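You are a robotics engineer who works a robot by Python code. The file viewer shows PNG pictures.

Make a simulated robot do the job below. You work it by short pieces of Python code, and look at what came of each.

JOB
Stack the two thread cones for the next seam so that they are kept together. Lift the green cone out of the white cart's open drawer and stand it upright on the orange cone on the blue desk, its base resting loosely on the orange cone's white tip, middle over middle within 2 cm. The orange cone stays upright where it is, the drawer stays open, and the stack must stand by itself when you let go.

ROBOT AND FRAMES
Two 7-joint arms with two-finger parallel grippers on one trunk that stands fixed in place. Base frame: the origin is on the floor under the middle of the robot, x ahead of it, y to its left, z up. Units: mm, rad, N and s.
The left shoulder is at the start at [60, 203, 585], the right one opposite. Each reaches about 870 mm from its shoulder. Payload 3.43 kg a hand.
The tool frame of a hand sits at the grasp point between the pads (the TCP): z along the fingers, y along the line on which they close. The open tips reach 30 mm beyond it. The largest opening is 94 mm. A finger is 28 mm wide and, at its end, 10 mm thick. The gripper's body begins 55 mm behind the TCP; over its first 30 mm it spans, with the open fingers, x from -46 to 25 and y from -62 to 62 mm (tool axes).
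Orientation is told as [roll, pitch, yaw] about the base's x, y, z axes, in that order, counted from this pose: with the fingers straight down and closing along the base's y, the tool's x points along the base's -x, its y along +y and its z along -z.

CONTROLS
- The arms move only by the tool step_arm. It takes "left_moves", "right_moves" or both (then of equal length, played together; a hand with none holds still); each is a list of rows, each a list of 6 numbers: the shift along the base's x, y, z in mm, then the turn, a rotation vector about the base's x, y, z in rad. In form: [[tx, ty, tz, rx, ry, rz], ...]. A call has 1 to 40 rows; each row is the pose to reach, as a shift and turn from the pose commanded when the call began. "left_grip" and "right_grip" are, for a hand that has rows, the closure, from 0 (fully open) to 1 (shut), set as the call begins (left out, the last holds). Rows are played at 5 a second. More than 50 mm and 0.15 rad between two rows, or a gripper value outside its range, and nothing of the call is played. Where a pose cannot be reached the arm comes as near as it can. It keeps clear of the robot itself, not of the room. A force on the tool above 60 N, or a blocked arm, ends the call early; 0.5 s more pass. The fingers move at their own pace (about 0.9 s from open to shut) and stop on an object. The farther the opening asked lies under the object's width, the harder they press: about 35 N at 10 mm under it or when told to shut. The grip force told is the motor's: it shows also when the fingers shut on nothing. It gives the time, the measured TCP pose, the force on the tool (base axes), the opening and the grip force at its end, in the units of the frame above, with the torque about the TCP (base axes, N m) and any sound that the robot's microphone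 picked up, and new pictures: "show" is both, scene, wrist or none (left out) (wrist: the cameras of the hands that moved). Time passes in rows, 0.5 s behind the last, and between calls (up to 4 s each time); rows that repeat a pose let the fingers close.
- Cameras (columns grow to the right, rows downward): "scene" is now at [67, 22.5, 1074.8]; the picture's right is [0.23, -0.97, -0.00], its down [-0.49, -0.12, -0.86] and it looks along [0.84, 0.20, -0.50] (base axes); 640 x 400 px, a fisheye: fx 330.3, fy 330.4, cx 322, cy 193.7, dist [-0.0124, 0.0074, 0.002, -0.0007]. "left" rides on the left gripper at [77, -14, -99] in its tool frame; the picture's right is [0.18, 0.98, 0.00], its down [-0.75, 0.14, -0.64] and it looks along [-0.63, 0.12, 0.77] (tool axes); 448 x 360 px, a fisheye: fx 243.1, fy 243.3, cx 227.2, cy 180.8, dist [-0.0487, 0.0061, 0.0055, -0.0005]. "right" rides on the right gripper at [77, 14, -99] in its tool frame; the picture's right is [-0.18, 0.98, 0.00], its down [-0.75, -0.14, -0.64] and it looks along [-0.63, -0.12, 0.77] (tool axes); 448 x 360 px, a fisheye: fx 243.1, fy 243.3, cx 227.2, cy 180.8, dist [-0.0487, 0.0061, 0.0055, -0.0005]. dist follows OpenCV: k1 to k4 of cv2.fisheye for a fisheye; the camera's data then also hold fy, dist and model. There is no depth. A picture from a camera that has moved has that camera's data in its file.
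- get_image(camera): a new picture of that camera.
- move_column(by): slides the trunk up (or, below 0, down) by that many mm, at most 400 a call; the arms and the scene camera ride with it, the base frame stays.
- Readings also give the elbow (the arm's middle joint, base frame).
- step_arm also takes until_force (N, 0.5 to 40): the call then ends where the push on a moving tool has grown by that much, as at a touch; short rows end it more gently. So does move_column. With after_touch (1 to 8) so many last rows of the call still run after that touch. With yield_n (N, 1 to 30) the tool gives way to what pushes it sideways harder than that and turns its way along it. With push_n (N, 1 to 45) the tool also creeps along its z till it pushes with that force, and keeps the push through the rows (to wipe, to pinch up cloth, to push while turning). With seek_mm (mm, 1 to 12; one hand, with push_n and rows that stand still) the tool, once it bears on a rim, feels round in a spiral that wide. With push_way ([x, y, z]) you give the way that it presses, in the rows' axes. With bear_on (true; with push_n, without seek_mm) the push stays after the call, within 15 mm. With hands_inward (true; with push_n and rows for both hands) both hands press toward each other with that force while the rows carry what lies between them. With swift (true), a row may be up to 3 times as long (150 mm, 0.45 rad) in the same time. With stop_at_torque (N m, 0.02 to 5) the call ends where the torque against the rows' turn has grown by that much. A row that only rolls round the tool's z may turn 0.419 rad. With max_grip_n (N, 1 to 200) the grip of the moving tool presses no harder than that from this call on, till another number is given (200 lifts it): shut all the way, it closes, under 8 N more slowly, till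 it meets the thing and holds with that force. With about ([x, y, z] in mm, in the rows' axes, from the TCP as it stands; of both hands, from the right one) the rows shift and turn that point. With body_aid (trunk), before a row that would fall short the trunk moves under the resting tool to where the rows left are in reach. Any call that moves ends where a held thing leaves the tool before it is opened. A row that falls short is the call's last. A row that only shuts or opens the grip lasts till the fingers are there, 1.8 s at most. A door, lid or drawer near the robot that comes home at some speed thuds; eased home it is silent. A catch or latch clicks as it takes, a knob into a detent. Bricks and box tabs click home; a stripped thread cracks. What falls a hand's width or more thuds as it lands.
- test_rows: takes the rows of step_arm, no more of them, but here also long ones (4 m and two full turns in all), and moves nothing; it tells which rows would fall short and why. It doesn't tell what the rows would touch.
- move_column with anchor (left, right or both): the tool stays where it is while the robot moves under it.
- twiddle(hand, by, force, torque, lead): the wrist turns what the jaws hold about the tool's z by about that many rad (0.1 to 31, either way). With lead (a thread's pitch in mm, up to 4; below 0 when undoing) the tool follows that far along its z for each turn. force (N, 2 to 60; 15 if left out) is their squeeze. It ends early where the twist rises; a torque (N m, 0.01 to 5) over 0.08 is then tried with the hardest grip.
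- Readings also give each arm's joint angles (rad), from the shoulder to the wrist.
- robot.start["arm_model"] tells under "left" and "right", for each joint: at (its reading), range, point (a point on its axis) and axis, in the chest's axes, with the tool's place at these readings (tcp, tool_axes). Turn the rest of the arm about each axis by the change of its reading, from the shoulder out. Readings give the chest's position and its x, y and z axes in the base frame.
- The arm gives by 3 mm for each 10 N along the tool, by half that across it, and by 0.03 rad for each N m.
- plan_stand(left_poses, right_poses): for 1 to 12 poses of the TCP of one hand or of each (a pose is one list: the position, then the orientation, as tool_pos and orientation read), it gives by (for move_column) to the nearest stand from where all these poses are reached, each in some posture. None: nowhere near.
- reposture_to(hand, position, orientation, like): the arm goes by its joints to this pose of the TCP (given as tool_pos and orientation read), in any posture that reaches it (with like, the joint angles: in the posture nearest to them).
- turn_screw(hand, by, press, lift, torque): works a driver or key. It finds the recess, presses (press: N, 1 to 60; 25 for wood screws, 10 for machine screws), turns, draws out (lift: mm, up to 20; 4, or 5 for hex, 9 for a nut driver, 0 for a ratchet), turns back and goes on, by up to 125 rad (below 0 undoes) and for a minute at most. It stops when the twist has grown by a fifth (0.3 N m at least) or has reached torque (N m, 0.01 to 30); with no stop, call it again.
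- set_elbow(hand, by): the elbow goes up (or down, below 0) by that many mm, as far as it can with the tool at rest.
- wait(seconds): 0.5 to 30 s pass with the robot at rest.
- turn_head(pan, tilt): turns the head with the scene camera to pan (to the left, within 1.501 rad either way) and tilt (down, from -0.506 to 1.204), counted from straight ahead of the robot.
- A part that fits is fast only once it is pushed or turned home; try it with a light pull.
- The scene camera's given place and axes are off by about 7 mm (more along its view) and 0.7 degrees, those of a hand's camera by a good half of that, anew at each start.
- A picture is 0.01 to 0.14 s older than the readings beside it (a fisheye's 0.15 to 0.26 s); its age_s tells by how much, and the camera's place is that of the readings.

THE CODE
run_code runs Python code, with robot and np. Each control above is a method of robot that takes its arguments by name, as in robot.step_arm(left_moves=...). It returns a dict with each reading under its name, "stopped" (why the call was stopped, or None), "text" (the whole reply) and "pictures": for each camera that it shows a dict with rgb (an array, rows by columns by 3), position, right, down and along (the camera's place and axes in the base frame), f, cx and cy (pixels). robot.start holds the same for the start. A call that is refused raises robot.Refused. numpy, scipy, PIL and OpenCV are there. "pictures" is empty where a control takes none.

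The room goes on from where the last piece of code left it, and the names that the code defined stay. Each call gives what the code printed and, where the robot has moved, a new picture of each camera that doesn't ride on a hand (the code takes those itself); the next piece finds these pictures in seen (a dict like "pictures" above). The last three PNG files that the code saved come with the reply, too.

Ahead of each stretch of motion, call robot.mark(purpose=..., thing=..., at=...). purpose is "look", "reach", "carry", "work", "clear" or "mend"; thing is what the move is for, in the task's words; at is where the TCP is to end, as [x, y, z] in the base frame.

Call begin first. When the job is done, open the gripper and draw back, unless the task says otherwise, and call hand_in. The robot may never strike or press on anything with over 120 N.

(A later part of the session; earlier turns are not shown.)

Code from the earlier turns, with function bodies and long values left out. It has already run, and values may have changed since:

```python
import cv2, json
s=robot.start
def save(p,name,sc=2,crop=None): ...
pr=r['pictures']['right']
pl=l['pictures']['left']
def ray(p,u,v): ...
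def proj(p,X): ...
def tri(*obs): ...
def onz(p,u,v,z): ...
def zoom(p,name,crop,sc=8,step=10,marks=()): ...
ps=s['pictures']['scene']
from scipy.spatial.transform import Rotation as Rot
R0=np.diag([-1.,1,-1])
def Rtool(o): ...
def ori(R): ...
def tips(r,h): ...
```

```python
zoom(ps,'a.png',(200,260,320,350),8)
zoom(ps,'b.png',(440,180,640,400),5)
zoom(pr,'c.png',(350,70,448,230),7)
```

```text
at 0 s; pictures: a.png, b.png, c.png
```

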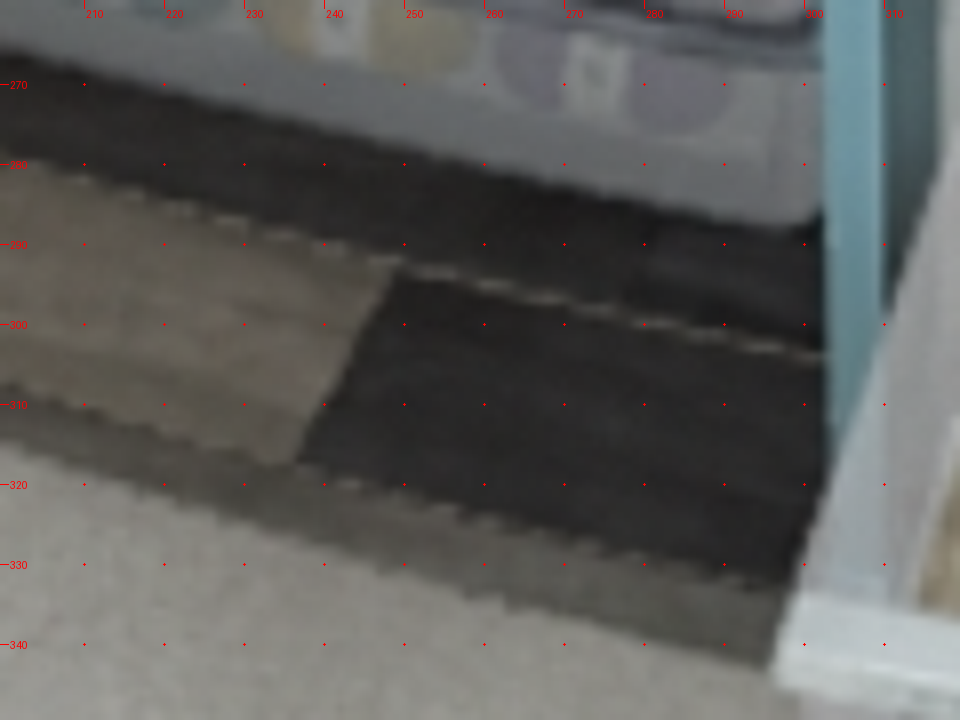

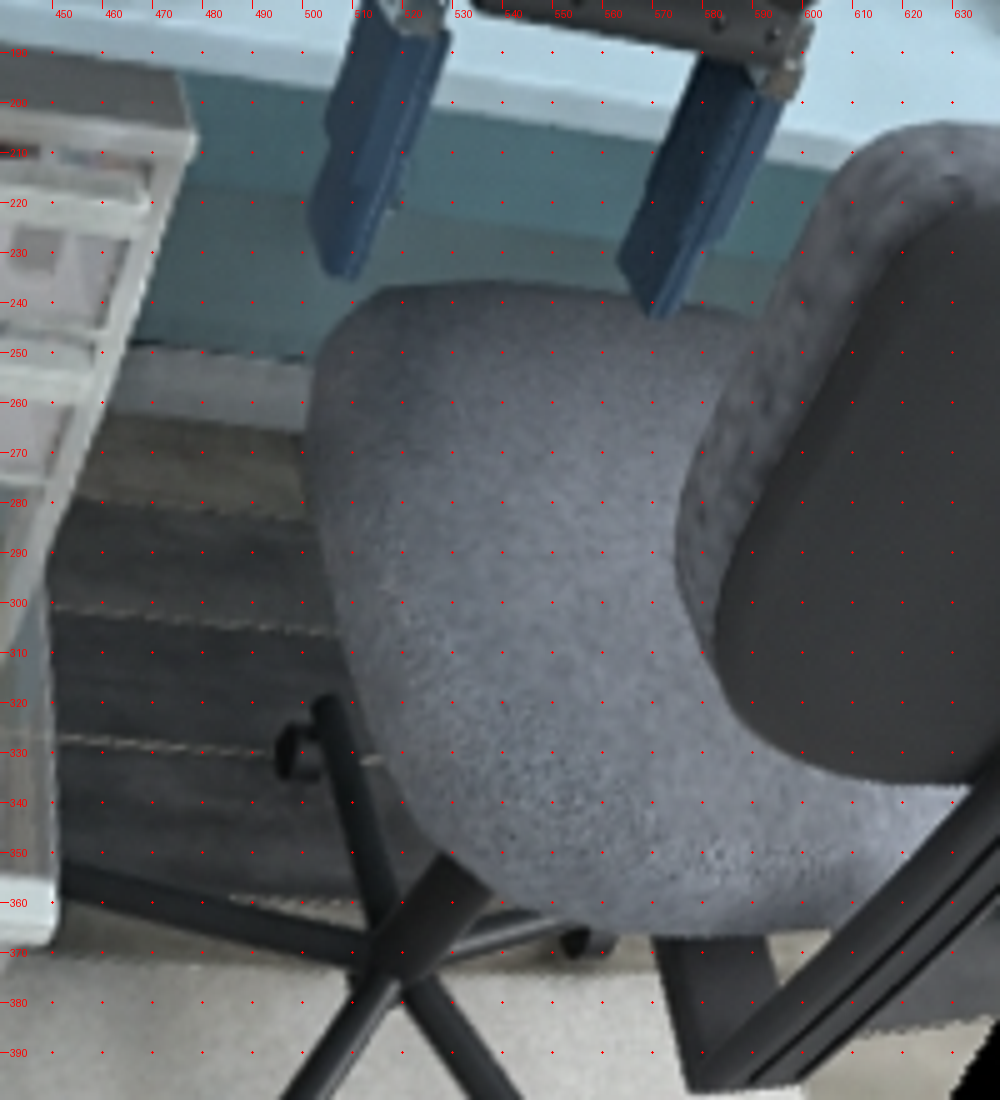

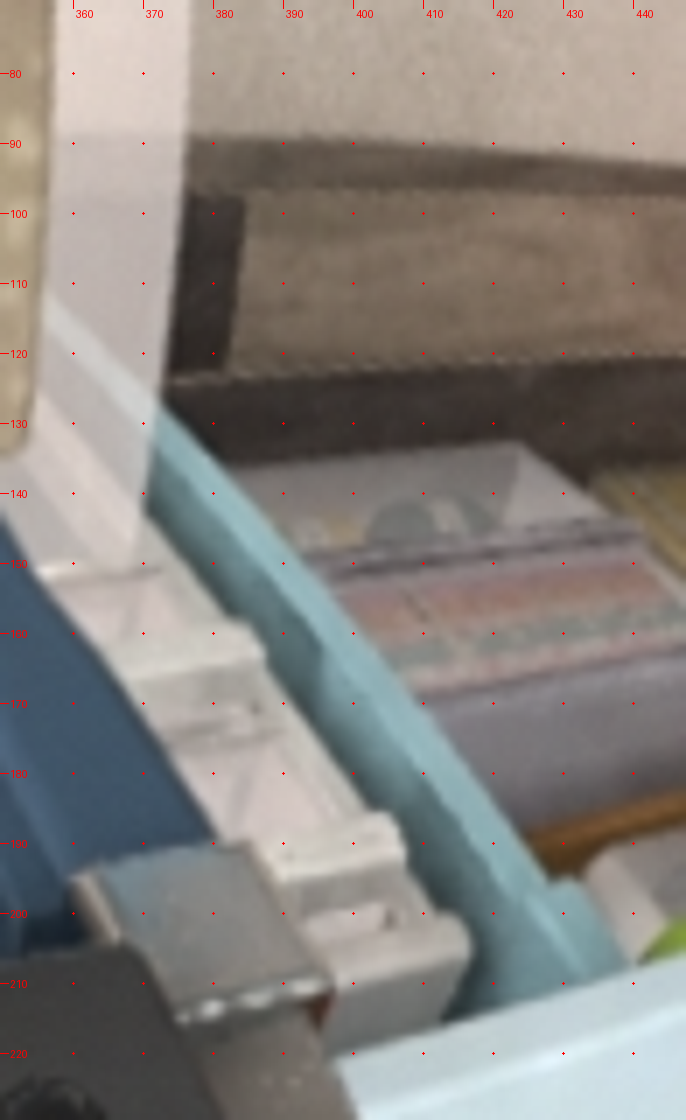

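```python
from scipy.optimize import least_squares
def corr(p,c):
    q=dict(p);M=np.array([p['right'],p['down'],p['along']]).T
    q['position']=np.array(p['position'])+M@c[:3]; M2=M@Rot.from_rotvec(c[3:6]).as_matrix()
    q['right'],q['down'],q['along']=M2.T;return q
TP={h:(np.array(s[h+'_tool_pos']),Rtool(s[h+'_orientation'])) for h in('left','right')}
views={'s':(ps,'scene'),'l':(pl,'left'),'r':(pr,'right')}
pts={
'gtip':{'r':(263.3,78.6),'l':(99,73)},
'rir':{'r':(237,69.5),'l':(66,62),'s':(450.5,355.5)},
'ril':{'r':(377,62),'l':(200.5,67.5),'s':(299.5,333.5)},
'ror':{'r':(235.5,60),'l':(66,54),'s':(450.5,365)},
'rol':{'r':(377,54),'l':(201.5,58),'s':(296.5,342)},
'sp1':{'r':(316,91.5),'l':(140.5,92),'s':(368,327)},
'sp2':{'r':(340.5,102),'l':(166.5,107),'s':(342,313.5)},
'fl1':{'r':(384.7,97.3),'l':(281.5,123.3),'s':(236.3,317.5)},
'fl2':{'r':(382.2,123),'l':(273.5,148.5),'s':(249,292.5)},
'otip':{'l':(5,286),'s':(474.5,119.8)},
'tray':{'l':(27,285.5),'s':(512,129.5)},
'pink':{'l':(52,272),'s':(449,145.5)},
}
zk={'fl1':0,'fl2':0}
def handpts(g):
    a,b,x,z,tx,ty,tz=g
    return {'s-2':[x,-b,z],'s-1':[x,-a,z],'s1':[x,a,z],'s2':[x,b,z],'n-':[tx,-ty,tz],'f-':[-tx,-ty,tz],'n+':[tx,ty,tz],'f+':[-tx,ty,tz]}
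hobs=[('r','right',{'s-2':(88.5,256.3),'s-1':(134,256.5),'s1':(292.8,242.8),'s2':(356.8,230.3),'n-':(145.5,137.5),'f-':(159.5,170),'n+':(301.3,111.5),'f+':(302,150)}),
('l','left',{'s-2':(99.3,240.7),'s-1':(164.5,253.5),'s1':(321.8,265.8),'s2':(366,264.5),'n-':(152,115.5),'f-':(151,153),'n+':(308.3,141.7),'f+':(294.3,174)}),
('s','right',{'s-2':(594,186.3),'s-1':(583.3,184),'s1':(555,179),'s2':(543,177),'n-':(569.5,243.5),'f-':(562.7,231.5),'n+':(511.5,235.3)}),
('s','left',{'s2':(208.8,133.8),'s1':(221,134.7),'s-1':(252.3,137.6),'s-2':(265.7,139.2),'n+':(218,193),'f+':(225.3,184.5),'n-':(279.3,202.7)})]
def BA(verbose=True):
    names=list(pts)
    X0=[tri(*[(views[v][0],*uv) for v,uv in pts[n].items()])[0] for n in names]
    g0=np.array([22,40,22,-62,14,47,30.])
    x0=np.r_[np.zeros(18),g0,np.ravel(X0)]
    def un(x): return {'scene':x[:6],'left':x[6:12],'right':x[12:18]},x[18:25],x[25:].reshape(-1,3)
    def f(x,pr_=False):
        C,g,X=un(x);V={v:corr(p,C[c]) for v,(p,c) in views.items()};r=[]
        r+=list(C['scene']/np.array([5,5,8,.012,.012,.012]))
        for h in('left','right'): r+=list(C[h]/np.array([2.5,2.5,4,.006,.006,.006]))
        r+=list((g-g0)/np.array([10,10,5,10,1,1,1]))
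        for n,P in zip(names,X):
            for v,uv in pts[n].items():
                e=proj(V[v],P)-uv;r+=list(e/.7)
                if pr_: print(n,v,P.round(1),e.round(1))
            if n in zk:r.append((P[2]-zk[n])/3)
        H=handpts(g)
        for v,h,o in hobs:
            for n,uv in o.items():
                e=proj(V[v],TP[h][0]+TP[h][1]@np.array(H[n]))-uv;r+=list(e/1.)
                if pr_ and np.abs(e).max()>1.2: print(v,h,n,e.round(1))
        return np.array(r)
    sol=least_squares(f,x0,loss='soft_l1',x_scale='jac')
    f(sol.x,verbose);C,g,X=un(sol.x)
    sd=np.sqrt(np.diag(np.linalg.inv(sol.jac.T@sol.jac)))[25:].reshape(-1,3)
    print({k:v.round(4) for k,v in C.items()},g.round(1))
    return C,dict(zip(names,X)),dict(zip(names,sd.round(1)))
np.set_printoptions(suppress=True,linewidth=150)
C,PX,SD=BA();print(SD)
```

```text
gtip r [ 528.9 -126.2  366.7] [0.  0.2]
gtip l [ 528.9 -126.2  366.7] [ 0.  -0.2]
rir r [ 476.9 -186.8  442.3] [0.3 0. ]
rir l [ 476.9 -186.8  442.3] [-0.2  0.4]
rir s [ 476.9 -186.8  442.3] [0.1 0.6]
ril r [475.5 155.1 443.3] [ 0.  -0.2]
ril l [475.5 155.1 443.3] [0.1 0.2]
ril s [475.5 155.1 443.3] [0.1 0. ]
ror r [ 455.1 -187.1  439.6] [-0.1 -0.1]
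ror l [ 455.1 -187.1  439.6] [ 0.1 -0.1]
ror s [ 455.1 -187.1  439.6] [ 0.  -0.2]
rol r [453.6 154.7 442.3] [-0.1 -0.8]
rol l [453.6 154.7 442.3] [0.6 0.1]
rol s [453.6 154.7 442.3] [ 0.6 -0.5]
sp1 r [571.6   6.5 384.7] [0.3 0.1]
sp1 l [571.6   6.5 384.7] [0.1 0.1]
sp1 s [571.6   6.5 384.7] [0.3 0.2]
sp2 r [607.3  79.4 381. ] [-0.2 -0.3]
sp2 l [607.3  79.4 381. ] [ 0.5 -0.2]
sp2 s [607.3  79.4 381. ] [ 0.3 -0.8]
fl1 r [764.6 514.7  -0.1] [0.2 0.5]
fl1 l [764.6 514.7  -0.1] [-0.  -0.3]
fl1 s [764.6 514.7  -0.1] [0.  0.1]
fl2 r [905.5 517.5   0.3] [-0.1 -0. ]
fl2 l [905.5 517.5   0.3] [-0.3  0.6]
fl2 s [905.5 517.5   0.3] [-0.3  0.5]
otip l [ 724.3 -147.4  884.8] [-0.   0.1]
otip s [ 724.3 -147.4  884.8] [-0.   0.1]
tray l [1102.8 -382.3  770. ] [-0.  0.]
tray s [1102.8 -382.3  770. ] [-0.  0.]
pink l [ 833.8 -124.5  779.2] [ 0. -0.]
pink s [ 833.8 -124.5  779.2] [ 0. -0.]
s left n+ [-1.7  0.1]
{'scene': array([ 1.2968,  5.2814,  5.5089, -0.021 ,  0.0138, -0.0158]), 'left': array([-1.5544, -2.2459,  2.3804, -0.0019,  0.0048, -0.0011]), 'right': array([-0.0859,  2.4556,  3.6108,  0.0019,  0.0096, -0.004 ])} [ 21.6  39.4  24.1 -64.1  13.4  47.9  29.6]
{'gtip': array([3.1, 1.9, 5.4]), 'rir': array([2.6, 1.7, 4.3]), 'ril': array([2.5, 1.5, 3.8]), 'ror': array([2.5, 1.6, 4. ]), 'rol': array([2.5, 1.8, 4.2]), 'sp1': array([3.2, 1.6, 4.7]), 'sp2': array([3.7, 1.9, 5.5]), 'fl1': array([5.3, 3.6, 2.9]), 'fl2': array([6.1, 4.1, 3. ]), 'otip': array([4.9, 2.6, 2.5]), 'tray': array([14.8,  8.2,  5.7]), 'pink': array([7.3, 3.2, 3.8])}
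at 0 s; pictures: none, as the robot has not moved
```

```python
S,L,Rr=corr(ps,C['scene']),corr(pl,C['left']),corr(pr,C['right'])
def rz(p,u,v,ax):
    o,d=ray(p,u,v);t=((np.array(ax[:2])-o[:2])@d[:2])/(d[:2]@d[:2]);P=o+t*d
    sg=np.sign(d[0]*(P[1]-ax[1])-d[1]*(P[0]-ax[0]))
    return round(float(sg*np.linalg.norm(P[:2]-ax[:2])),1),round(float(P[2]),1)
O=PX['otip']
for uv in [(469.5,119),(479.5,120.5),(468.3,123.5),(480.3,125.5),(462.7,126),(483.5,129.5),(452,161),(479,167),(452.8,167),(476.5,172.5)]: print(uv,rz(S,*uv,O))
for uv in [(13,235),(37.3,253),(1,272),(19,284),(1.3,282),(10.5,289.5),(18,231),(38,245.5)]: print('L',uv,rz(L,*uv,O))
for z in (760,770):
  print('desk',z,[onz(S,u,v,z) for u,v in[(296,162),(420,176.5),(500,186.5),(600,207.5)]],[onz(L,u,v,z) for u,v in[(10,218),(54,229.5)]],[onz(Rr,u,v,z) for u,v in[(402,227),(446,213.5),(10,256),(60,261)]])
print('fabric right edge',[onz(Rr,u,v,383) for u,v in[(287.5,66),(292.5,140)]],[onz(L,u,v,383) for u,v in[(118,66),(118.5,135)]],[onz(S,u,v,383) for u,v in[(398.5,292),(393,348)]])
print('drawer right wall',[onz(Rr,u,v,442) for u,v in[(237,70),(243,106)]],[onz(L,u,v,442) for u,v in[(66.5,64),(73,138)]],[onz(S,u,v,442) for u,v in[(451,352),(448,297)]])
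print('cart top right',tri((S,478.5,206.5),(L,27,203)),'cart top left',tri((S,318,184),(Rr,416.5,206)))
print('green base',[onz(S,408.8,368.5,z) for z in(250,265,280)])
print('seat',[onz(Rr,u,v,480) for u,v in[(140,85),(170,108),(187,145),(198,200)]],[onz(S,u,v,480) for u,v in[(500,265),(507,308),(520,342),(545,362)]])
for u,v in [(70,96),(98,105),(115,140),(110,175),(80,222)]: print('back r',[onz(Rr,u,v,z) for z in (650,750,850)])
for u,v in [(625,204),(605,215),(590,248),(575,285),(585,322)]: print('back s',[onz(S,u,v,z) for z in (600,650,750,850)])
```

```text
(469.5, 119) (10.6, 884.2)
(479.5, 120.5) (-10.6, 886.1)
(468.3, 123.5) (11.3, 874.2)
(480.3, 125.5) (-14.3, 876.2)
(462.7, 126) (22.0, 866.2)
(483.5, 129.5) (-22.6, 869.6)
(452, 161) (29.9, 783.5)
(479, 167) (-31.4, 786.0)
(452.8, 167) (25.4, 770.0)
(476.5, 172.5) (-29.1, 771.9)
L (13, 235) (-29.9, 784.1)
L (37.3, 253) (34.1, 783.3)
L (1, 272) (-18.2, 865.2)
L (19, 284) (24.4, 864.1)
L (1.3, 282) (-9.7, 882.1)
L (10.5, 289.5) (12.6, 884.1)
L (18, 231) (-24.6, 769.3)
L (38, 245.5) (28.6, 767.6)
desk 760 [array([674.8, 214. , 760. ]), array([681.3, -48.3, 760. ]), array([ 690. , -228.6,  760. ]), array([ 669.3, -498.6,  760. ])] [array([ 683.7, -182.9,  760. ]), array([673.6, -53.9, 760. ])] [array([670.9,  60.6, 760. ]), array([673.6, 188.4, 760. ]), array([ 672.5, -857.5,  760. ]), array([ 668.8, -606.8,  760. ])]
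desk 770 [array([655.1, 207.8, 770. ]), array([661.4, -46. , 770. ]), array([ 669.8, -220.5,  770. ]), array([ 649.8, -481.6,  770. ])] [array([ 666.7, -164.1,  770. ]), array([657.1, -41.6, 770. ])] [array([654.7,  47.9, 770. ]), array([657.3, 169.2, 770. ]), array([ 656.2, -823.7,  770. ]), array([ 652.7, -585.7,  770. ])]
fabric right edge [array([497.3, -64.7, 383. ]), array([711.3, -64.5, 383. ])] [array([503.8, -60.6, 383. ]), array([710.7, -61.8, 383. ])] [array([710.2, -61.4, 383. ]), array([520.8, -61.3, 383. ])]
drawer right wall [array([ 477.9, -187.6,  442. ]), array([ 565.2, -188. ,  442. ])] [array([ 481.2, -184.8,  442. ]), array([ 699. , -188.7,  442. ])] [array([ 488.3, -188. ,  442. ]), array([ 659.1, -186.7,  442. ])]
cart top right (array([ 725.3, -205.3,  682.3]), [0.5, 0.5]) cart top left (array([730. , 178.1, 680.7]), [0.3, 0.3])
green base [array([ 545.6, -128.2,  250. ]), array([ 536.9, -125.5,  265. ]), array([ 528.1, -122.7,  280. ])]
seat [array([ 454.4, -390.5,  480. ]), array([ 523. , -341.4,  480. ]), array([ 621.8, -329.2,  480. ]), array([ 798. , -348.1,  480. ])] [array([ 766.6, -342.1,  480. ]), array([ 604.8, -331.8,  480. ]), array([ 501.2, -348.8,  480. ]), array([ 446.2, -406.5,  480. ])]
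back r [array([ 395.8, -439. ,  650. ]), array([ 381.6, -357.8,  750. ]), array([ 367.4, -276.6,  850. ])]
back r [array([ 426.8, -394.9,  650. ]), array([ 402.5, -328.1,  750. ]), array([ 378.2, -261.2,  850. ])]
back r [array([ 491. , -391.3,  650. ]), array([ 445.8, -325.6,  750. ]), array([ 400.6, -259.9,  850. ])]
back r [array([ 554.3, -433.9,  650. ]), array([ 488.5, -354.4,  750. ]), array([ 422.7, -274.8,  850. ])]
back r [array([ 665.7, -592. ,  650. ]), array([ 563.7, -461. ,  750. ]), array([ 461.6, -330. ,  850. ])]
back s [array([1047.2, -949.4,  600. ]), array([ 942.6, -845.5,  650. ]), array([ 733.5, -637.8,  750. ]), array([ 524.3, -430. ,  850. ])]
back s [array([ 933.3, -765.5,  600. ]), array([ 840.9, -681.3,  650. ]), array([ 656. , -512.9,  750. ]), array([ 471.2, -344.5,  850. ])]
back s [array([ 732. , -587.5,  600. ]), array([ 661.1, -522.3,  650. ]), array([ 519.3, -392. ,  750. ]), array([ 377.6, -261.7,  850. ])]
back s [array([ 578.5, -464.8,  600. ]), array([ 524. , -412.8,  650. ]), array([ 415.1, -308.7,  750. ]), array([ 306.2, -204.6,  850. ])]
back s [array([ 466.5, -450.2,  600. ]), array([ 424. , -399.7,  650. ]), array([ 339.1, -298.7,  750. ]), array([ 254.1, -197.8,  850. ])]
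at 0 s; pictures: none, as the robot has not moved
```

```python
def Rt(theta,psi,roll=0):
    # theta: fingers swung forward from straight down; psi: yaw
    return Rot.from_euler('z',psi,degrees=True).as_matrix()@Rot.from_euler('y',-theta,degrees=True).as_matrix()@R0@Rot.from_euler('z',roll,degrees=True).as_matrix()
def pose(P,R): return [float(v) for v in P]+[float(v) for v in ori(R)]
for th in (0,20,30,40,45,50,60,75,85):
    out=[]
    for h,psi in(('right',5),('right',30),('left',-28)):
        r=robot.plan_stand(**{h+'_poses':[pose([724,-147,965],Rt(th,psi))]});out.append((h,psi,r.get('by')))
    print(th,out)
print(r)
for th in (0,-15,-20,-45):
    print('pick',th,[(h,robot.plan_stand(**{h+'_poses':[pose([535,-126,360],Rt(th,0))]}).get('by')) for h in('left','right')])
# gripper shape from the pictures
def onplane(p,u,v,h,ax,val):
    o,d=ray(p,u,v);T,R=TP[h];o=R.T@(o-T);d=R.T@d;return (o+d*(val-o[ax])/d[ax]).round(1)
print('rail',[onplane(Rr,u,v,'right',0,21) for u,v in[(82,237),(66,282),(368,205),(392,256)]])
print('rail L',[onplane(S,u,v,'left',0,21) for u,v in[(204,125),(205,139),(272,129),(272,144),(268,104),(203,108)]])
print('side L',[onplane(S,u,v,'left',1,-46) for u,v in[(285,102),(285,118),(285,128)]])
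print('cam housing L',[onplane(S,u,v,'left',1,-14) for u,v in[(212,129),(232,126),(229,97),(206,104)]])
print('cam housing R',[onplane(S,u,v,'right',1,14) for u,v in[(582,175),(597,183),(609,174),(610,156),(593,147),(584,157)]])
```

```text
0 [('right', 5, None), ('right', 30, None), ('left', -28, None)]
20 [('right', 5, None), ('right', 30, None), ('left', -28, None)]
30 [('right', 5, None), ('right', 30, None), ('left', -28, None)]
40 [('right', 5, None), ('right', 30, None), ('left', -28, None)]
45 [('right', 5, None), ('right', 30, None), ('left', -28, None)]
50 [('right', 5, None), ('right', 30, None), ('left', -28, None)]
60 [('right', 5, 100.0), ('right', 30, None), ('left', -28, None)]
75 [('right', 5, 100.0), ('right', 30, 100.0), ('left', -28, None)]
85 [('right', 5, 100.0), ('right', 30, 100.0), ('left', -28, 100.0)]
{'stopped': None, 'text': 'by: 100.0', 'by': 100.0, 'pictures': {}}
pick 0 [('left', 0.0), ('right', 0.0)]
pick -15 [('left', 0.0), ('right', 0.0)]
pick -20 [('left', None), ('right', 0.0)]
pick -45 [('left', None), ('right', 0.0)]
rail [array([ 21. , -49.9, -53.5]), array([ 21. , -49.3, -73. ]), array([ 21. ,  48.4, -53.8]), array([ 21. ,  48.4, -73. ])]
rail L [array([ 21. ,  46.9, -74.7]), array([ 21. ,  48.1, -55.5]), array([ 21. , -46. , -75.5]), array([ 21. , -45.2, -56.6]), array([  21. ,  -42.4, -105.5]), array([ 21. ,  45.4, -97.2])]
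side L [array([-26.5, -46. , -95.2]), array([-25.1, -46. , -74.2]), array([-24.2, -46. , -60.9])]
cam housing L [array([  97.7,  -14. , -101. ]), array([ 57.2, -14. , -89.7]), array([  58.5,  -14. , -122.5]), array([ 103.4,  -14. , -127.9])]
cam housing R [array([ 63.8,  14. , -91.7]), array([ 94.4,  14. , -98.9]), array([ 107.3,   14. , -115.4]), array([  99. ,   14. , -129.8]), array([  66.2,   14. , -124.8]), array([  55.8,   14. , -108.9])]
at 0 s; pictures: scene
```

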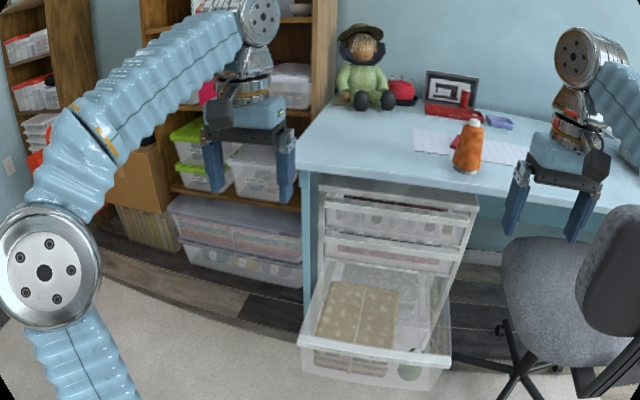

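```python
AM=s['arm_model']
def fk(h,q,chest=np.array([1.2,.8,589.8])):
    m=AM[h];R=np.eye(3);t=np.zeros(3);J=[]
    for i in range(7):
        p=np.array(m['point'][i]);a=np.array(m['axis'][i]);J.append(R@p+t+chest)
        Ri=Rot.from_rotvec(a*(q[i]-m['at'][i])).as_matrix();t=t+R@(p-Ri@p);R=R@Ri
    return R@np.array(m['tcp'])+t+chest,R@np.array(m['tool_axes']).T,np.array(J)
def ik(h,P,R,q0,dz=0):
    rg=np.array(AM[h]['range']);ch=np.array([1.2,.8,589.8+dz])
    def f(q):
        p,r,_=fk(h,q,ch);return np.r_[(p-P),200*Rot.from_matrix(r@R.T).as_rotvec(),2*(q-q0)]
    so=least_squares(f,np.clip(q0,rg[:,0]+1e-3,rg[:,1]-1e-3),bounds=(rg[:,0],rg[:,1]));return so.x,np.linalg.norm(so.fun[:6])
def follow(h,wps,q,dz=0):
    P0,Ra,_=fk(h,q,np.array([1.2,.8,589.8+dz]))
    for P,R in wps:
        rv=Rot.from_matrix(R@Ra.T).as_rotvec();em=0
        for t in np.linspace(0,1,11)[1:]:
            q,e=ik(h,P0+t*(np.array(P)-P0),Rot.from_rotvec(rv*t).as_matrix()@Ra,q,dz);em=max(e,em)
        J=fk(h,q,np.array([1.2,.8,589.8+dz]))[2]
        print(h,P,q.round(2),'err',round(em,1),'elbow',J[3].round(),'wrist',J[5].round());P0,Ra=np.array(P),R
    return q
cur={h:(TP[h][0].copy(),TP[h][1].copy()) for h in TP}
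def rows_of(h,wps):
    P0,Ra=cur[h];return [[float(v) for v in np.r_[np.array(P)-P0,Rot.from_matrix(R@Ra.T).as_rotvec()]] for P,R in wps]
wl=[([510,20,640],Rt(-8,0)),([560,-126,490],Rt(-12,0)),([535,-126,360],Rt(-12,0)),([545,-126,600],Rt(-12,0)),([480,-20,800],Rt(-12,0))]
ql=follow('left',wl,np.array(s['left_joint angles']))
print(robot.test_rows(left_moves=rows_of('left',wl))['text'])
wr=[([410,-100,760],Rt(85,45)),([480,-20,745],Rt(85,45)),([600,-110,940],Rt(85,30)),([724,-147,965],Rt(85,25)),([724,-147,944],Rt(85,25))]
qr=follow('right',wr,np.array(s['right_joint angles']))
print(robot.test_rows(right_moves=rows_of('right',wr))['text'])
```

```text
left [510, 20, 640] [-0.47  0.64  0.04  1.28 -0.25  1.52  0.59] err 0.0 elbow [268. 188. 861.] wrist [539.  20. 843.]
left [560, -126, 490] [-0.55  1.25  0.06  0.72 -0.22  1.55  0.66] err 0.0 elbow [347.  62. 716.] wrist [ 603. -126.  691.]
left [535, -126, 360] [-0.51  1.32  0.04  1.   -0.24  1.2   0.69] err 0.0 elbow [358.  64. 691.] wrist [ 578. -126.  561.]
left [545, -126, 600] [-0.61  1.2   0.07  0.49 -0.21  1.83  0.67] err 0.0 elbow [331.  53. 737.] wrist [ 588. -126.  801.]
left [480, -20, 800] [-0.76  0.73 -0.29  0.73 -0.    2.01  0.55] err 15.1 elbow [251. 125. 862.] wrist [507. -12. 995.]
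left hand would fall short: row 5 (row 5: joint 6 at its end (1 is at the shoulder); short by 59.0 mm and 0.0 rad; the last pose is in reach with the trunk moved by 100.0 mm; with body_aid the robot looks for a place from which the rows are in reach)
right [410, -100, 760] [-1.3  -0.6  -0.83  2.48 -0.04 -0.11 -0.68] err 0.0 elbow [  39. -468.  805.] wrist [ 266. -244.  778.]
right [480, -20, 745] [-2.01 -0.4  -1.46  2.33 -0.09 -0.34 -0.61] err 0.0 elbow [ 147. -406.  850.] wrist [ 336. -164.  763.]
right [600, -110, 940] [-2.25 -0.36 -1.59  1.58 -1.03  0.31  0.39] err 3.2 elbow [ 164. -379.  863.] wrist [ 421. -214.  956.]
right [724, -147, 965] [-2.25 -0.57 -1.57  1.48 -1.38  0.27  0.49] err 89.8 elbow [ 204. -415.  816.] wrist [ 469. -274.  926.]
right [724, -147, 944] [-2.25 -0.6  -1.57  1.51 -1.46  0.27  0.55] err 89.1 elbow [ 210. -419.  808.] wrist [ 474. -273.  912.]
every row is in reach
at 0 s; pictures: scene
```

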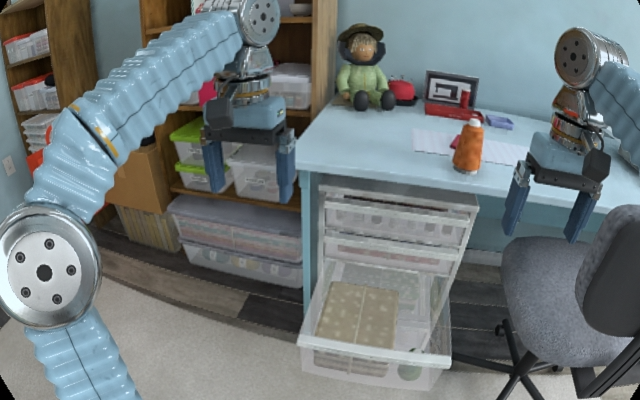

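```python
def RC(tx,ty,sp): return Rot.from_rotvec(np.radians([tx,ty,0])).as_matrix()@Rot.from_euler('z',sp,degrees=True).as_matrix()
def hand_over(H,Rc,psi,lean=-12,th=88):
    a=Rc[:,2];RL=Rc@Rt(lean,0);RR=Rc@Rt(th,psi);H=np.array(H,float)
    return (H+a*28-RL[:,2]*30).round(),RL,(H-RR[:,2]*5).round(),RR
for H,tx,ty,sp,psi in [([540,-20,720],-25,-15,-20,80),([540,0,760],-30,-20,-20,70),([540,-20,760],-25,-25,-30,70),([540,-20,800],-30,-30,-30,75),([550,-20,800],-20,-30,-40,75)]:
    print('----',H,tx,ty,sp,psi)
    PL,RL,PR,RR=hand_over(H,RC(tx,ty,sp),psi)
    print(RL[:,2].round(2),RR[:,2].round(2))
    wl=[([560,-126,490],Rt(-12,0)),([535,-126,360],Rt(-12,0)),([545,-126,580],Rt(-12,0)),(PL,RL),((PL-RL[:,2]*80).round(),RL)]
    follow('left',wl[2:],np.array(s['left_joint angles']))
    print(robot.test_rows(left_moves=rows_of('left',wl))['text'])
    wr=[((PR-RR[:,2]*80).round(),RR),(PR,RR),([640,-110,960],Rt(88,25)),([724,-147,965],Rt(88,25)),([724,-147,944],Rt(88,25))]
    follow('right',wr,np.array(s['right_joint angles']))
    print(robot.test_rows(right_moves=rows_of('right',wr))['text'])
```

```text
---- [540, -20, 720] -25 -15 -20 80
[ 0.06 -0.36 -0.93] [ 0.54  0.8  -0.27]
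left [545, -126, 580] [-0.6   1.17  0.07  0.61 -0.21  1.74  0.68] err 0.0 elbow [332.  61. 744.] wrist [ 588. -126.  781.]
left [531.   2. 772.] [-0.37  0.54  0.23  1.05 -0.14  1.51  0.18] err 0.0 elbow [249. 220. 874.] wrist [519.  75. 963.]
left [526.  30. 847.] [-0.42  0.62  0.22  0.66 -0.15  1.82  0.16] err 0.0 elbow [264. 199. 864.] wrist [ 514.  103. 1038.]
every row is in reach
right [494. -88. 742.] [-0.37 -0.01 -0.29  2.11  1.32  0.68 -2.44] err 0.1 elbow [  92. -318.  909.] wrist [ 383. -252.  797.]
right [537. -24. 721.] [-0.42  0.19 -0.23  2.02  1.54  0.6  -2.59] err 0.0 elbow [ 153. -285.  908.] wrist [ 426. -188.  776.]
right [640, -110, 960] [-0.77  0.21 -0.54  1.42  0.94  0.22 -1.17] err 0.1 elbow [ 146. -260.  915.] wrist [ 454. -197.  967.]
right [724, -147, 965] [-0.51  0.48 -0.55  0.99  1.05  0.48 -1.13] err 0.0 elbow [ 232. -230.  884.] wrist [ 538. -234.  972.]
right [724, -147, 944] [-0.48  0.45 -0.48  1.09  1.13  0.42 -1.27] err 0.0 elbow [ 226. -239.  886.] wrist [ 538. -234.  951.]
every row is in reach
---- [540, 0, 760] -30 -20 -20 70
[ 0.14 -0.43 -0.89] [ 0.68  0.7  -0.19]
left [545, -126, 580] [-0.6   1.17  0.07  0.61 -0.21  1.74  0.68] err 0.0 elbow [332.  61. 744.] wrist [ 588. -126.  781.]
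left [527.  27. 809.] [-0.32  0.44  0.24  1.08 -0.08  1.45  0.12] err 0.0 elbow [226. 244. 886.] wrist [498. 116. 991.]
left [516.  62. 880.] [-0.35  0.49  0.24  0.74 -0.1   1.75  0.11] err 0.0 elbow [238. 232. 881.] wrist [ 487.  151. 1062.]
every row is in reach
right [482. -60. 776.] [-1.69 -0.38 -1.18  2.21 -0.02 -0.01 -1.25] err 0.1 elbow [ 107. -417.  852.] wrist [ 342. -204.  816.]
right [537.  -4. 761.] [-2.25 -0.57 -1.57  2.08  1.03 -0.23 -2.44] err 9.9 elbow [ 205. -415.  815.] wrist [ 392. -157.  800.]
right [640, -110, 960] [-2.25 -0.41 -1.57  1.59  1.64 -0.28 -2.34] err 37.1 elbow [ 174. -388.  854.] wrist [ 428. -219.  947.]
right [724, -147, 965] [-2.25 -0.58 -1.57  1.49  1.65 -0.23 -2.55] err 86.8 elbow [ 207. -416.  813.] wrist [ 471. -274.  921.]
right [724, -147, 944] [-2.25 -0.62 -1.57  1.52  1.56 -0.24 -2.48] err 86.2 elbow [ 213. -421.  804.] wrist [ 476. -273.  906.]
every row is in reach
---- [540, -20, 760] -25 -25 -30 70
[ 0.25 -0.32 -0.91] [0.77 0.64 0.02]
left [545, -126, 580] [-0.6   1.17  0.07  0.61 -0.21  1.74  0.68] err 0.0 elbow [332.  61. 744.] wrist [ 588. -126.  781.]
left [521.   1. 810.] [-0.44  0.43  0.22  1.13 -0.25  1.4   0.07] err 0.0 elbow [215. 228. 893.] wrist [471.  67. 997.]
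left [501.  27. 883.] [-0.49  0.45  0.22  0.85 -0.26  1.66  0.05] err 0.0 elbow [216. 218. 893.] wrist [ 451.   93. 1070.]
every row is in reach
right [475. -74. 758.] [-0.3  -0.09 -0.09  2.4  -0.77 -0.67 -0.34] err 0.0 elbow [  65. -322.  910.] wrist [ 317. -205.  753.]
right [536. -23. 760.] [-0.35  0.13 -0.04  2.2  -0.61 -0.65 -0.44] err 0.0 elbow [ 136. -292.  910.] wrist [ 378. -154.  755.]
right [640, -110, 960] [-0.7   0.2  -0.45  1.42 -2.27 -0.21  2.02] err 0.3 elbow [ 147. -265.  914.] wrist [ 454. -197.  967.]
right [724, -147, 965] [-0.47  0.47 -0.46  0.99 -2.17 -0.45  2.04] err 0.0 elbow [ 232. -237.  883.] wrist [ 538. -234.  972.]
right [724, -147, 944] [-0.43  0.44 -0.38  1.09 -2.09 -0.4   1.91] err 0.0 elbow [ 227. -246.  885.] wrist [ 538. -234.  951.]
every row is in reach
---- [540, -20, 800] -30 -30 -30 75
[ 0.32 -0.4  -0.86] [ 0.72  0.69 -0.03]
left [545, -126, 580] [-0.6   1.17  0.07  0.61 -0.21  1.74  0.68] err 0.0 elbow [332.  61. 744.] wrist [ 588. -126.  781.]
left [517.   5. 846.] [-0.43  0.37  0.23  1.13 -0.22  1.34  0.05] err 0.0 elbow [199. 240. 900.] wrist [ 451.   87. 1022.]
left [491.  37. 915.] [-0.47  0.37  0.24  0.88 -0.22  1.59  0.03] err 0.0 elbow [196. 235. 902.] wrist [ 425.  119. 1091.]
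every row is in reach
right [478. -78. 802.] [-1.51 -0.38 -1.06  2.26 -0.69 -0.21 -0.7 ] err 0.1 elbow [  85. -419.  854.] wrist [ 330. -219.  807.]
right [536. -23. 800.] [-2.25 -0.29 -1.76  2.09 -0.54 -0.29 -0.81] err 0.1 elbow [ 153. -369.  874.] wrist [ 388. -164.  805.]
right [640, -110, 960] [-2.25 -0.41 -1.57  1.59  1.64 -0.28 -2.34] err 37.1 elbow [ 174. -388.  854.] wrist [ 428. -219.  947.]
right [724, -147, 965] [-2.25 -0.58 -1.57  1.49  1.65 -0.23 -2.55] err 86.8 elbow [ 207. -416.  813.] wrist [ 471. -274.  921.]
right [724, -147, 944] [-2.25 -0.62 -1.57  1.52  1.56 -0.24 -2.48] err 86.2 elbow [ 213. -421.  804.] wrist [ 476. -273.  906.]
every row is in reach
---- [550, -20, 800] -20 -30 -40 75
[ 0.35 -0.21 -0.91] [0.78 0.6  0.19]
left [545, -126, 580] [-0.6   1.17  0.07  0.61 -0.21  1.74  0.68] err 0.0 elbow [332.  61. 744.] wrist [ 588. -126.  781.]
left [526.  -5. 850.] [-0.57  0.49  0.19  0.94 -0.41  1.52 -0.05] err 0.0 elbow [220. 198. 892.] wrist [ 454.   38. 1037.]
left [498.  12. 923.] [-0.66  0.58  0.18  0.53 -0.46  1.83 -0.12] err 0.0 elbow [229. 165. 884.] wrist [ 426.   55. 1110.]
every row is in reach
right [484. -71. 784.] [ 0.19 -0.05  0.41  2.4  -0.62 -0.86 -0.42] err 0.0 elbow [  79. -310.  913.] wrist [ 325. -194.  746.]
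right [546. -23. 799.] [ 0.1   0.17  0.47  2.17 -0.47 -0.74 -0.6 ] err 0.0 elbow [ 151. -309.  901.] wrist [ 387. -146.  761.]
right [640, -110, 960] [ 0.2   0.23  0.66  1.42 -0.46  0.16  0.01] err 0.0 elbow [ 167. -314.  895.] wrist [ 454. -197.  967.]
right [724, -147, 965] [ 0.21  0.53  0.79  0.99 -0.48  0.36 -0.22] err 0.0 elbow [ 256. -314.  847.] wrist [ 538. -234.  972.]
right [724, -147, 944] [ 0.26  0.51  0.8   1.09 -0.47  0.28 -0.21] err 0.0 elbow [ 250. -322.  848.] wrist [ 538. -234.  951.]
every row is in reach
at 0 s; pictures: scene
```

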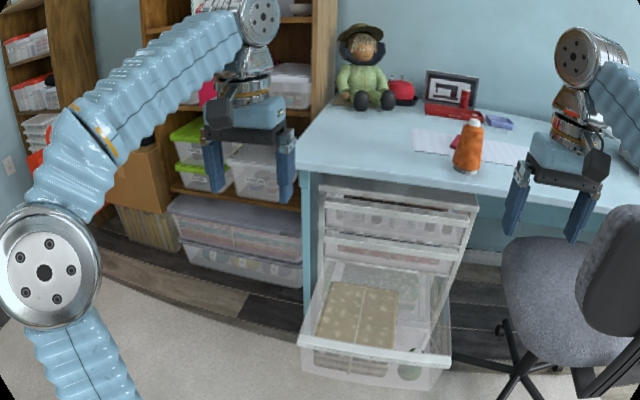

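```python
qL0=np.array(s['left_joint angles']);qR0=np.array(s['right_joint angles'])
qLp,_=ik('left',np.array([545,-126,580.]),Rt(-12,0),np.array([-0.6,1.17,0.07,0.61,-0.21,1.74,0.68]))
def opt(th,seed,wt=1.0):
    qRp,_=ik('right',np.array([724,-147,960.]),Rt(th,20),qR0)
    def parts(x):
        qL,qR=x[:7],x[7:]
        pL,RL,JL=fk('left',qL);pR,RR,JR=fk('right',qR)
        aL=RL@Rt(-12,0).T@[0,0,1];aR=RR@Rt(th,0).T@[0,0,1]
        return qL,qR,pL+30*RL[:,2]-28*aL,pR+5*RR[:,2],aL,aR,RL,RR,JL,JR
    def f(x):
        qL,qR,HL,HR,aL,aR,RL,RR,JL,JR=parts(x)
        w=np.array([.5,2,.5,1.5,.7,.7,.5])
        return np.r_[(HL-HR)*.5,(aL-aR)*100,w*(qL-qLp),w*(qL-qL0)*.5,w*(qR-qR0),w*(qR-qRp),10*min(0,qR[5]-.5),20*min(0,qR[1]-.22),10*min(0,qL[3]-.8),10*max(0,qL[5]-1.65),wt*aL[:2],.03*(JR[3][1]+275)]
    x0=np.r_[qL0,qR0];x0[6]=seed
    so=least_squares(f,x0);qL,qR,HL,HR,aL,aR,RL,RR,JL,JR=parts(so.x)
    Rc=RL@Rt(-12,0).T;d=Rc.T@RR[:,2]
    print(th,seed,wt,round(so.cost,2),'H',HL.round(),'a',aL.round(2),'psi',np.degrees(np.arctan2(d[1],d[0])).round(),'\n   ',qL.round(2),qR.round(2),RL[:,2].round(2),RL[:,0].round(2),RR[:,2].round(2),JR[5].round())
    return HL,Rc
for th in (72,80):
    for wt in (1,3):
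        for seed in (0.3,-1.5): opt(th,seed,wt)
# chair backrest: visual hull from scene and right pictures
polyS=np.array([(700,200),(625,204),(612,209),(603,219),(594,240),(580,263),(575,285),(578,305),(586,324),(605,335),(700,340)],np.float32)
polyR=np.array([(-60,150),(10,124),(35,106),(70,96),(92,99),(108,118),(115,142),(110,170),(92,203),(70,232),(45,250),(10,250),(-60,240)],np.float32)
G=np.array([(x,y,z) for x in range(300,700,15) for y in range(-520,-220,10) for z in range(600,960,20)],float)
ok=np.array([cv2.pointPolygonTest(polyS,tuple(map(float,proj(S,g))),False)>=0 and cv2.pointPolygonTest(polyR,tuple(map(float,proj(Rr,g))),False)>=0 for g in G])
CH=G[ok]
for z in sorted(set(CH[:,2])):
    c=CH[CH[:,2]==z];print(z,'ymax',c[c[:,1].argmax()],'x',c[:,0].min(),c[:,0].max())
```

```text
72 0.3 1 1.94 H [505. -81. 793.] a [0.18 0.81 0.56] psi 68.0 
    [0.01 0.84 0.93 0.79 0.12 1.65 0.86] [-0.06  0.46  0.61  1.09 -0.34  1.68 -0.78] [-0.37 -0.8  -0.48] [-0.89  0.15  0.43] [ 0.03  0.27 -0.96] [ 498. -138.  995.]
72 -1.5 1 1.94 H [505. -81. 793.] a [0.18 0.81 0.56] psi 68.0 
    [0.01 0.84 0.93 0.79 0.11 1.65 0.86] [-0.06  0.46  0.61  1.09 -0.34  1.68 -0.78] [-0.37 -0.8  -0.48] [-0.89  0.15  0.43] [ 0.03  0.27 -0.96] [ 498. -138.  995.]
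72 0.3 3 3.12 H [563.   1. 733.] a [-0.1   0.3   0.95] psi 44.0 
    [-0.28  0.66  0.27  0.79 -0.04  1.66  1.48] [ 0.04  0.68  0.52  1.09  0.27  1.4  -1.44] [-0.02 -0.47 -0.88] [-0.54 -0.74  0.4 ] [-0.16  0.79 -0.6 ] [ 597. -164.  858.]
72 -1.5 3 3.12 H [563.   1. 733.] a [-0.1   0.3   0.95] psi 44.0 
    [-0.28  0.66  0.27  0.79 -0.04  1.66  1.48] [ 0.04  0.68  0.52  1.09  0.27  1.4  -1.44] [-0.02 -0.47 -0.88] [-0.54 -0.74  0.4 ] [-0.16  0.79 -0.6 ] [ 597. -164.  858.]
80 0.3 1 1.84 H [516. -63. 795.] a [0.19 0.85 0.48] psi 60.0 
    [0.08 0.87 0.97 0.79 0.17 1.65 0.82] [-0.09  0.4   0.59  1.18 -0.36  1.5  -0.72] [-0.38 -0.83 -0.4 ] [-0.88  0.19  0.44] [ 0.18  0.29 -0.94] [ 478. -124.  993.]
80 -1.5 1 1.84 H [516. -63. 795.] a [0.19 0.85 0.48] psi 60.0 
    [0.08 0.87 0.97 0.79 0.17 1.65 0.82] [-0.09  0.4   0.59  1.18 -0.36  1.5  -0.72] [-0.38 -0.83 -0.4 ] [-0.88  0.19  0.44] [ 0.18  0.29 -0.94] [ 478. -124.  993.]
80 0.3 3 3.34 H [567.  22. 744.] a [-0.09  0.36  0.93] psi 34.0 
    [-0.17  0.64  0.38  0.79 -0.03  1.66  1.54] [ 0.03  0.64  0.5   1.17  0.38  1.25 -1.44] [-0.01 -0.53 -0.85] [-0.48 -0.74  0.47] [-0.08  0.85 -0.52] [ 584. -156.  854.]
80 -1.5 3 3.34 H [567.  22. 744.] a [-0.09  0.36  0.93] psi 34.0 
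    [-0.17  0.64  0.38  0.79 -0.03  1.66  1.54] [ 0.03  0.64  0.5   1.17  0.38  1.25 -1.44] [-0.01 -0.53 -0.85] [-0.48 -0.74  0.47] [-0.08  0.85 -0.52] [ 584. -156.  854.]
600.0 ymax [ 480. -450.  600.] x 435.0 615.0
620.0 ymax [ 465. -430.  620.] x 420.0 615.0
640.0 ymax [ 450. -410.  640.] x 405.0 615.0
660.0 ymax [ 435. -390.  660.] x 390.0 600.0
680.0 ymax [ 420. -380.  680.] x 390.0 600.0
700.0 ymax [ 435. -360.  700.] x 390.0 600.0
720.0 ymax [ 420. -350.  720.] x 390.0 600.0
740.0 ymax [ 405. -340.  740.] x 375.0 585.0
760.0 ymax [ 420. -320.  760.] x 375.0 585.0
780.0 ymax [ 405. -310.  780.] x 375.0 570.0
800.0 ymax [ 390. -300.  800.] x 360.0 555.0
820.0 ymax [ 390. -290.  820.] x 360.0 540.0
840.0 ymax [ 375. -280.  840.] x 345.0 510.0
860.0 ymax [ 375. -260.  860.] x 345.0 495.0
880.0 ymax [ 375. -260.  880.] x 345.0 465.0
900.0 ymax [ 360. -250.  900.] x 360.0 435.0
920.0 ymax [ 360. -260.  920.] x 360.0 405.0
at 0 s; pictures: none, as the robot has not moved
```

```python
from scipy.interpolate import CubicSpline, PchipInterpolator
from scipy.spatial.transform import RotationSpline
def path(h,wps,n=None,vmax=40,wmax=.11):
    P0,Ra=cur[h]
    V=np.array([np.zeros(6)]+rows_of(h,wps))
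    d=np.r_[0,np.cumsum(np.maximum(np.linalg.norm(np.diff(V[:,:3],axis=0),axis=1)/vmax,np.linalg.norm(np.diff(V[:,3:],axis=0),axis=1)/wmax)+1e-6)]
    sp=PchipInterpolator(d/d[-1],V,axis=0)
    if n is None: n=int(min(40,max(3,np.ceil(d[-1]*1.5))))
    t=np.arange(1,n+1)/n;u=t*t*(3-2*t)
    return sp(u).tolist()
log=[]
def go(left=None,right=None,n=None,vmax=40,wmax=.11,test=False,**kw):
    W={h:w for h,w in(('left',left),('right',right)) if w}
    if n is None: n=max(len(path(h,w,None,vmax,wmax)) for h,w in W.items())
    a={h+'_moves':path(h,w,n,vmax,wmax) for h,w in W.items()}
    t=robot.test_rows(**a)['text']
    if test or 'every row is in reach' not in t: print('NOT MOVED',n,t);return a
    r=robot.step_arm(**a,**kw);log.append(r)
    for h,w in W.items():
        cur[h]=(np.array(w[-1][0],float),w[-1][1]) if not r['stopped'] else (np.array(r[h+'_tool_pos']),Rtool(r[h+'_orientation']))
    print(r['text']);return r
def snap():
    return {c:robot.get_image(camera=c)['pictures'][c] for c in('scene','left','right')}
def cc(V): return {c:corr(V[c],C[c]) for c in V}
robot.mark(purpose='reach',thing='green cone',at=[535,-126,362])
r1=go(left=[([500,0,670],Rt(-5,0)),([535,-126,490],Rt(-10,0))],left_grip=0.25)
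V1=snap()
zoom(V1['left'],'a.png',(0,0,448,360),3,20)
zoom(V1['right'],'b.png',(0,0,448,360),3,20)
```

```text
clock: 5.1
left_tool_pos: [535.8, -127.1, 490.4]
left_orientation: [0.0, 0.172, -0.001]
left_wrist_force: [0.5, -0.3, 0.1]
left_ft_torque: [0.03, 0.03, -0.03]
left_grip_width: 71.0
left_gripper_force: 0.1
left_joint angles: [-0.567, 1.119, 0.063, 0.997, -0.243, 1.381, 0.723]
left_elbow: [330.5, 79.1, 756.5]
right_tool_pos: [423.9, -204.2, 858.2]
right_orientation: [0.001, 0.001, -0.002]
right_wrist_force: [0.1, 0.1, -0.2]
right_ft_torque: [0.0, 0.0, -0.01]
right_grip_width: 93.9
right_gripper_force: 0.1
right_joint angles: [-0.201, 0.197, 0.291, 1.119, -0.396, 1.976, 0.36]
right_elbow: [160.0, -286.5, 903.7]
left joints allow a turn about the tool's z of: [4.014, -2.618]
trunk travel left (down, up): [-140.0, 110.0]
chest position: [1.1, -1.4, 589.0]
chest axes: [[1.0, 0.0, -0.0026], [0.0, 1.0, 0.0011], [0.0026, -0.0011, 1.0]]
head pan, tilt: [0.234, 0.524]
at 5 s; pictures: scene, a.png, b.png
```

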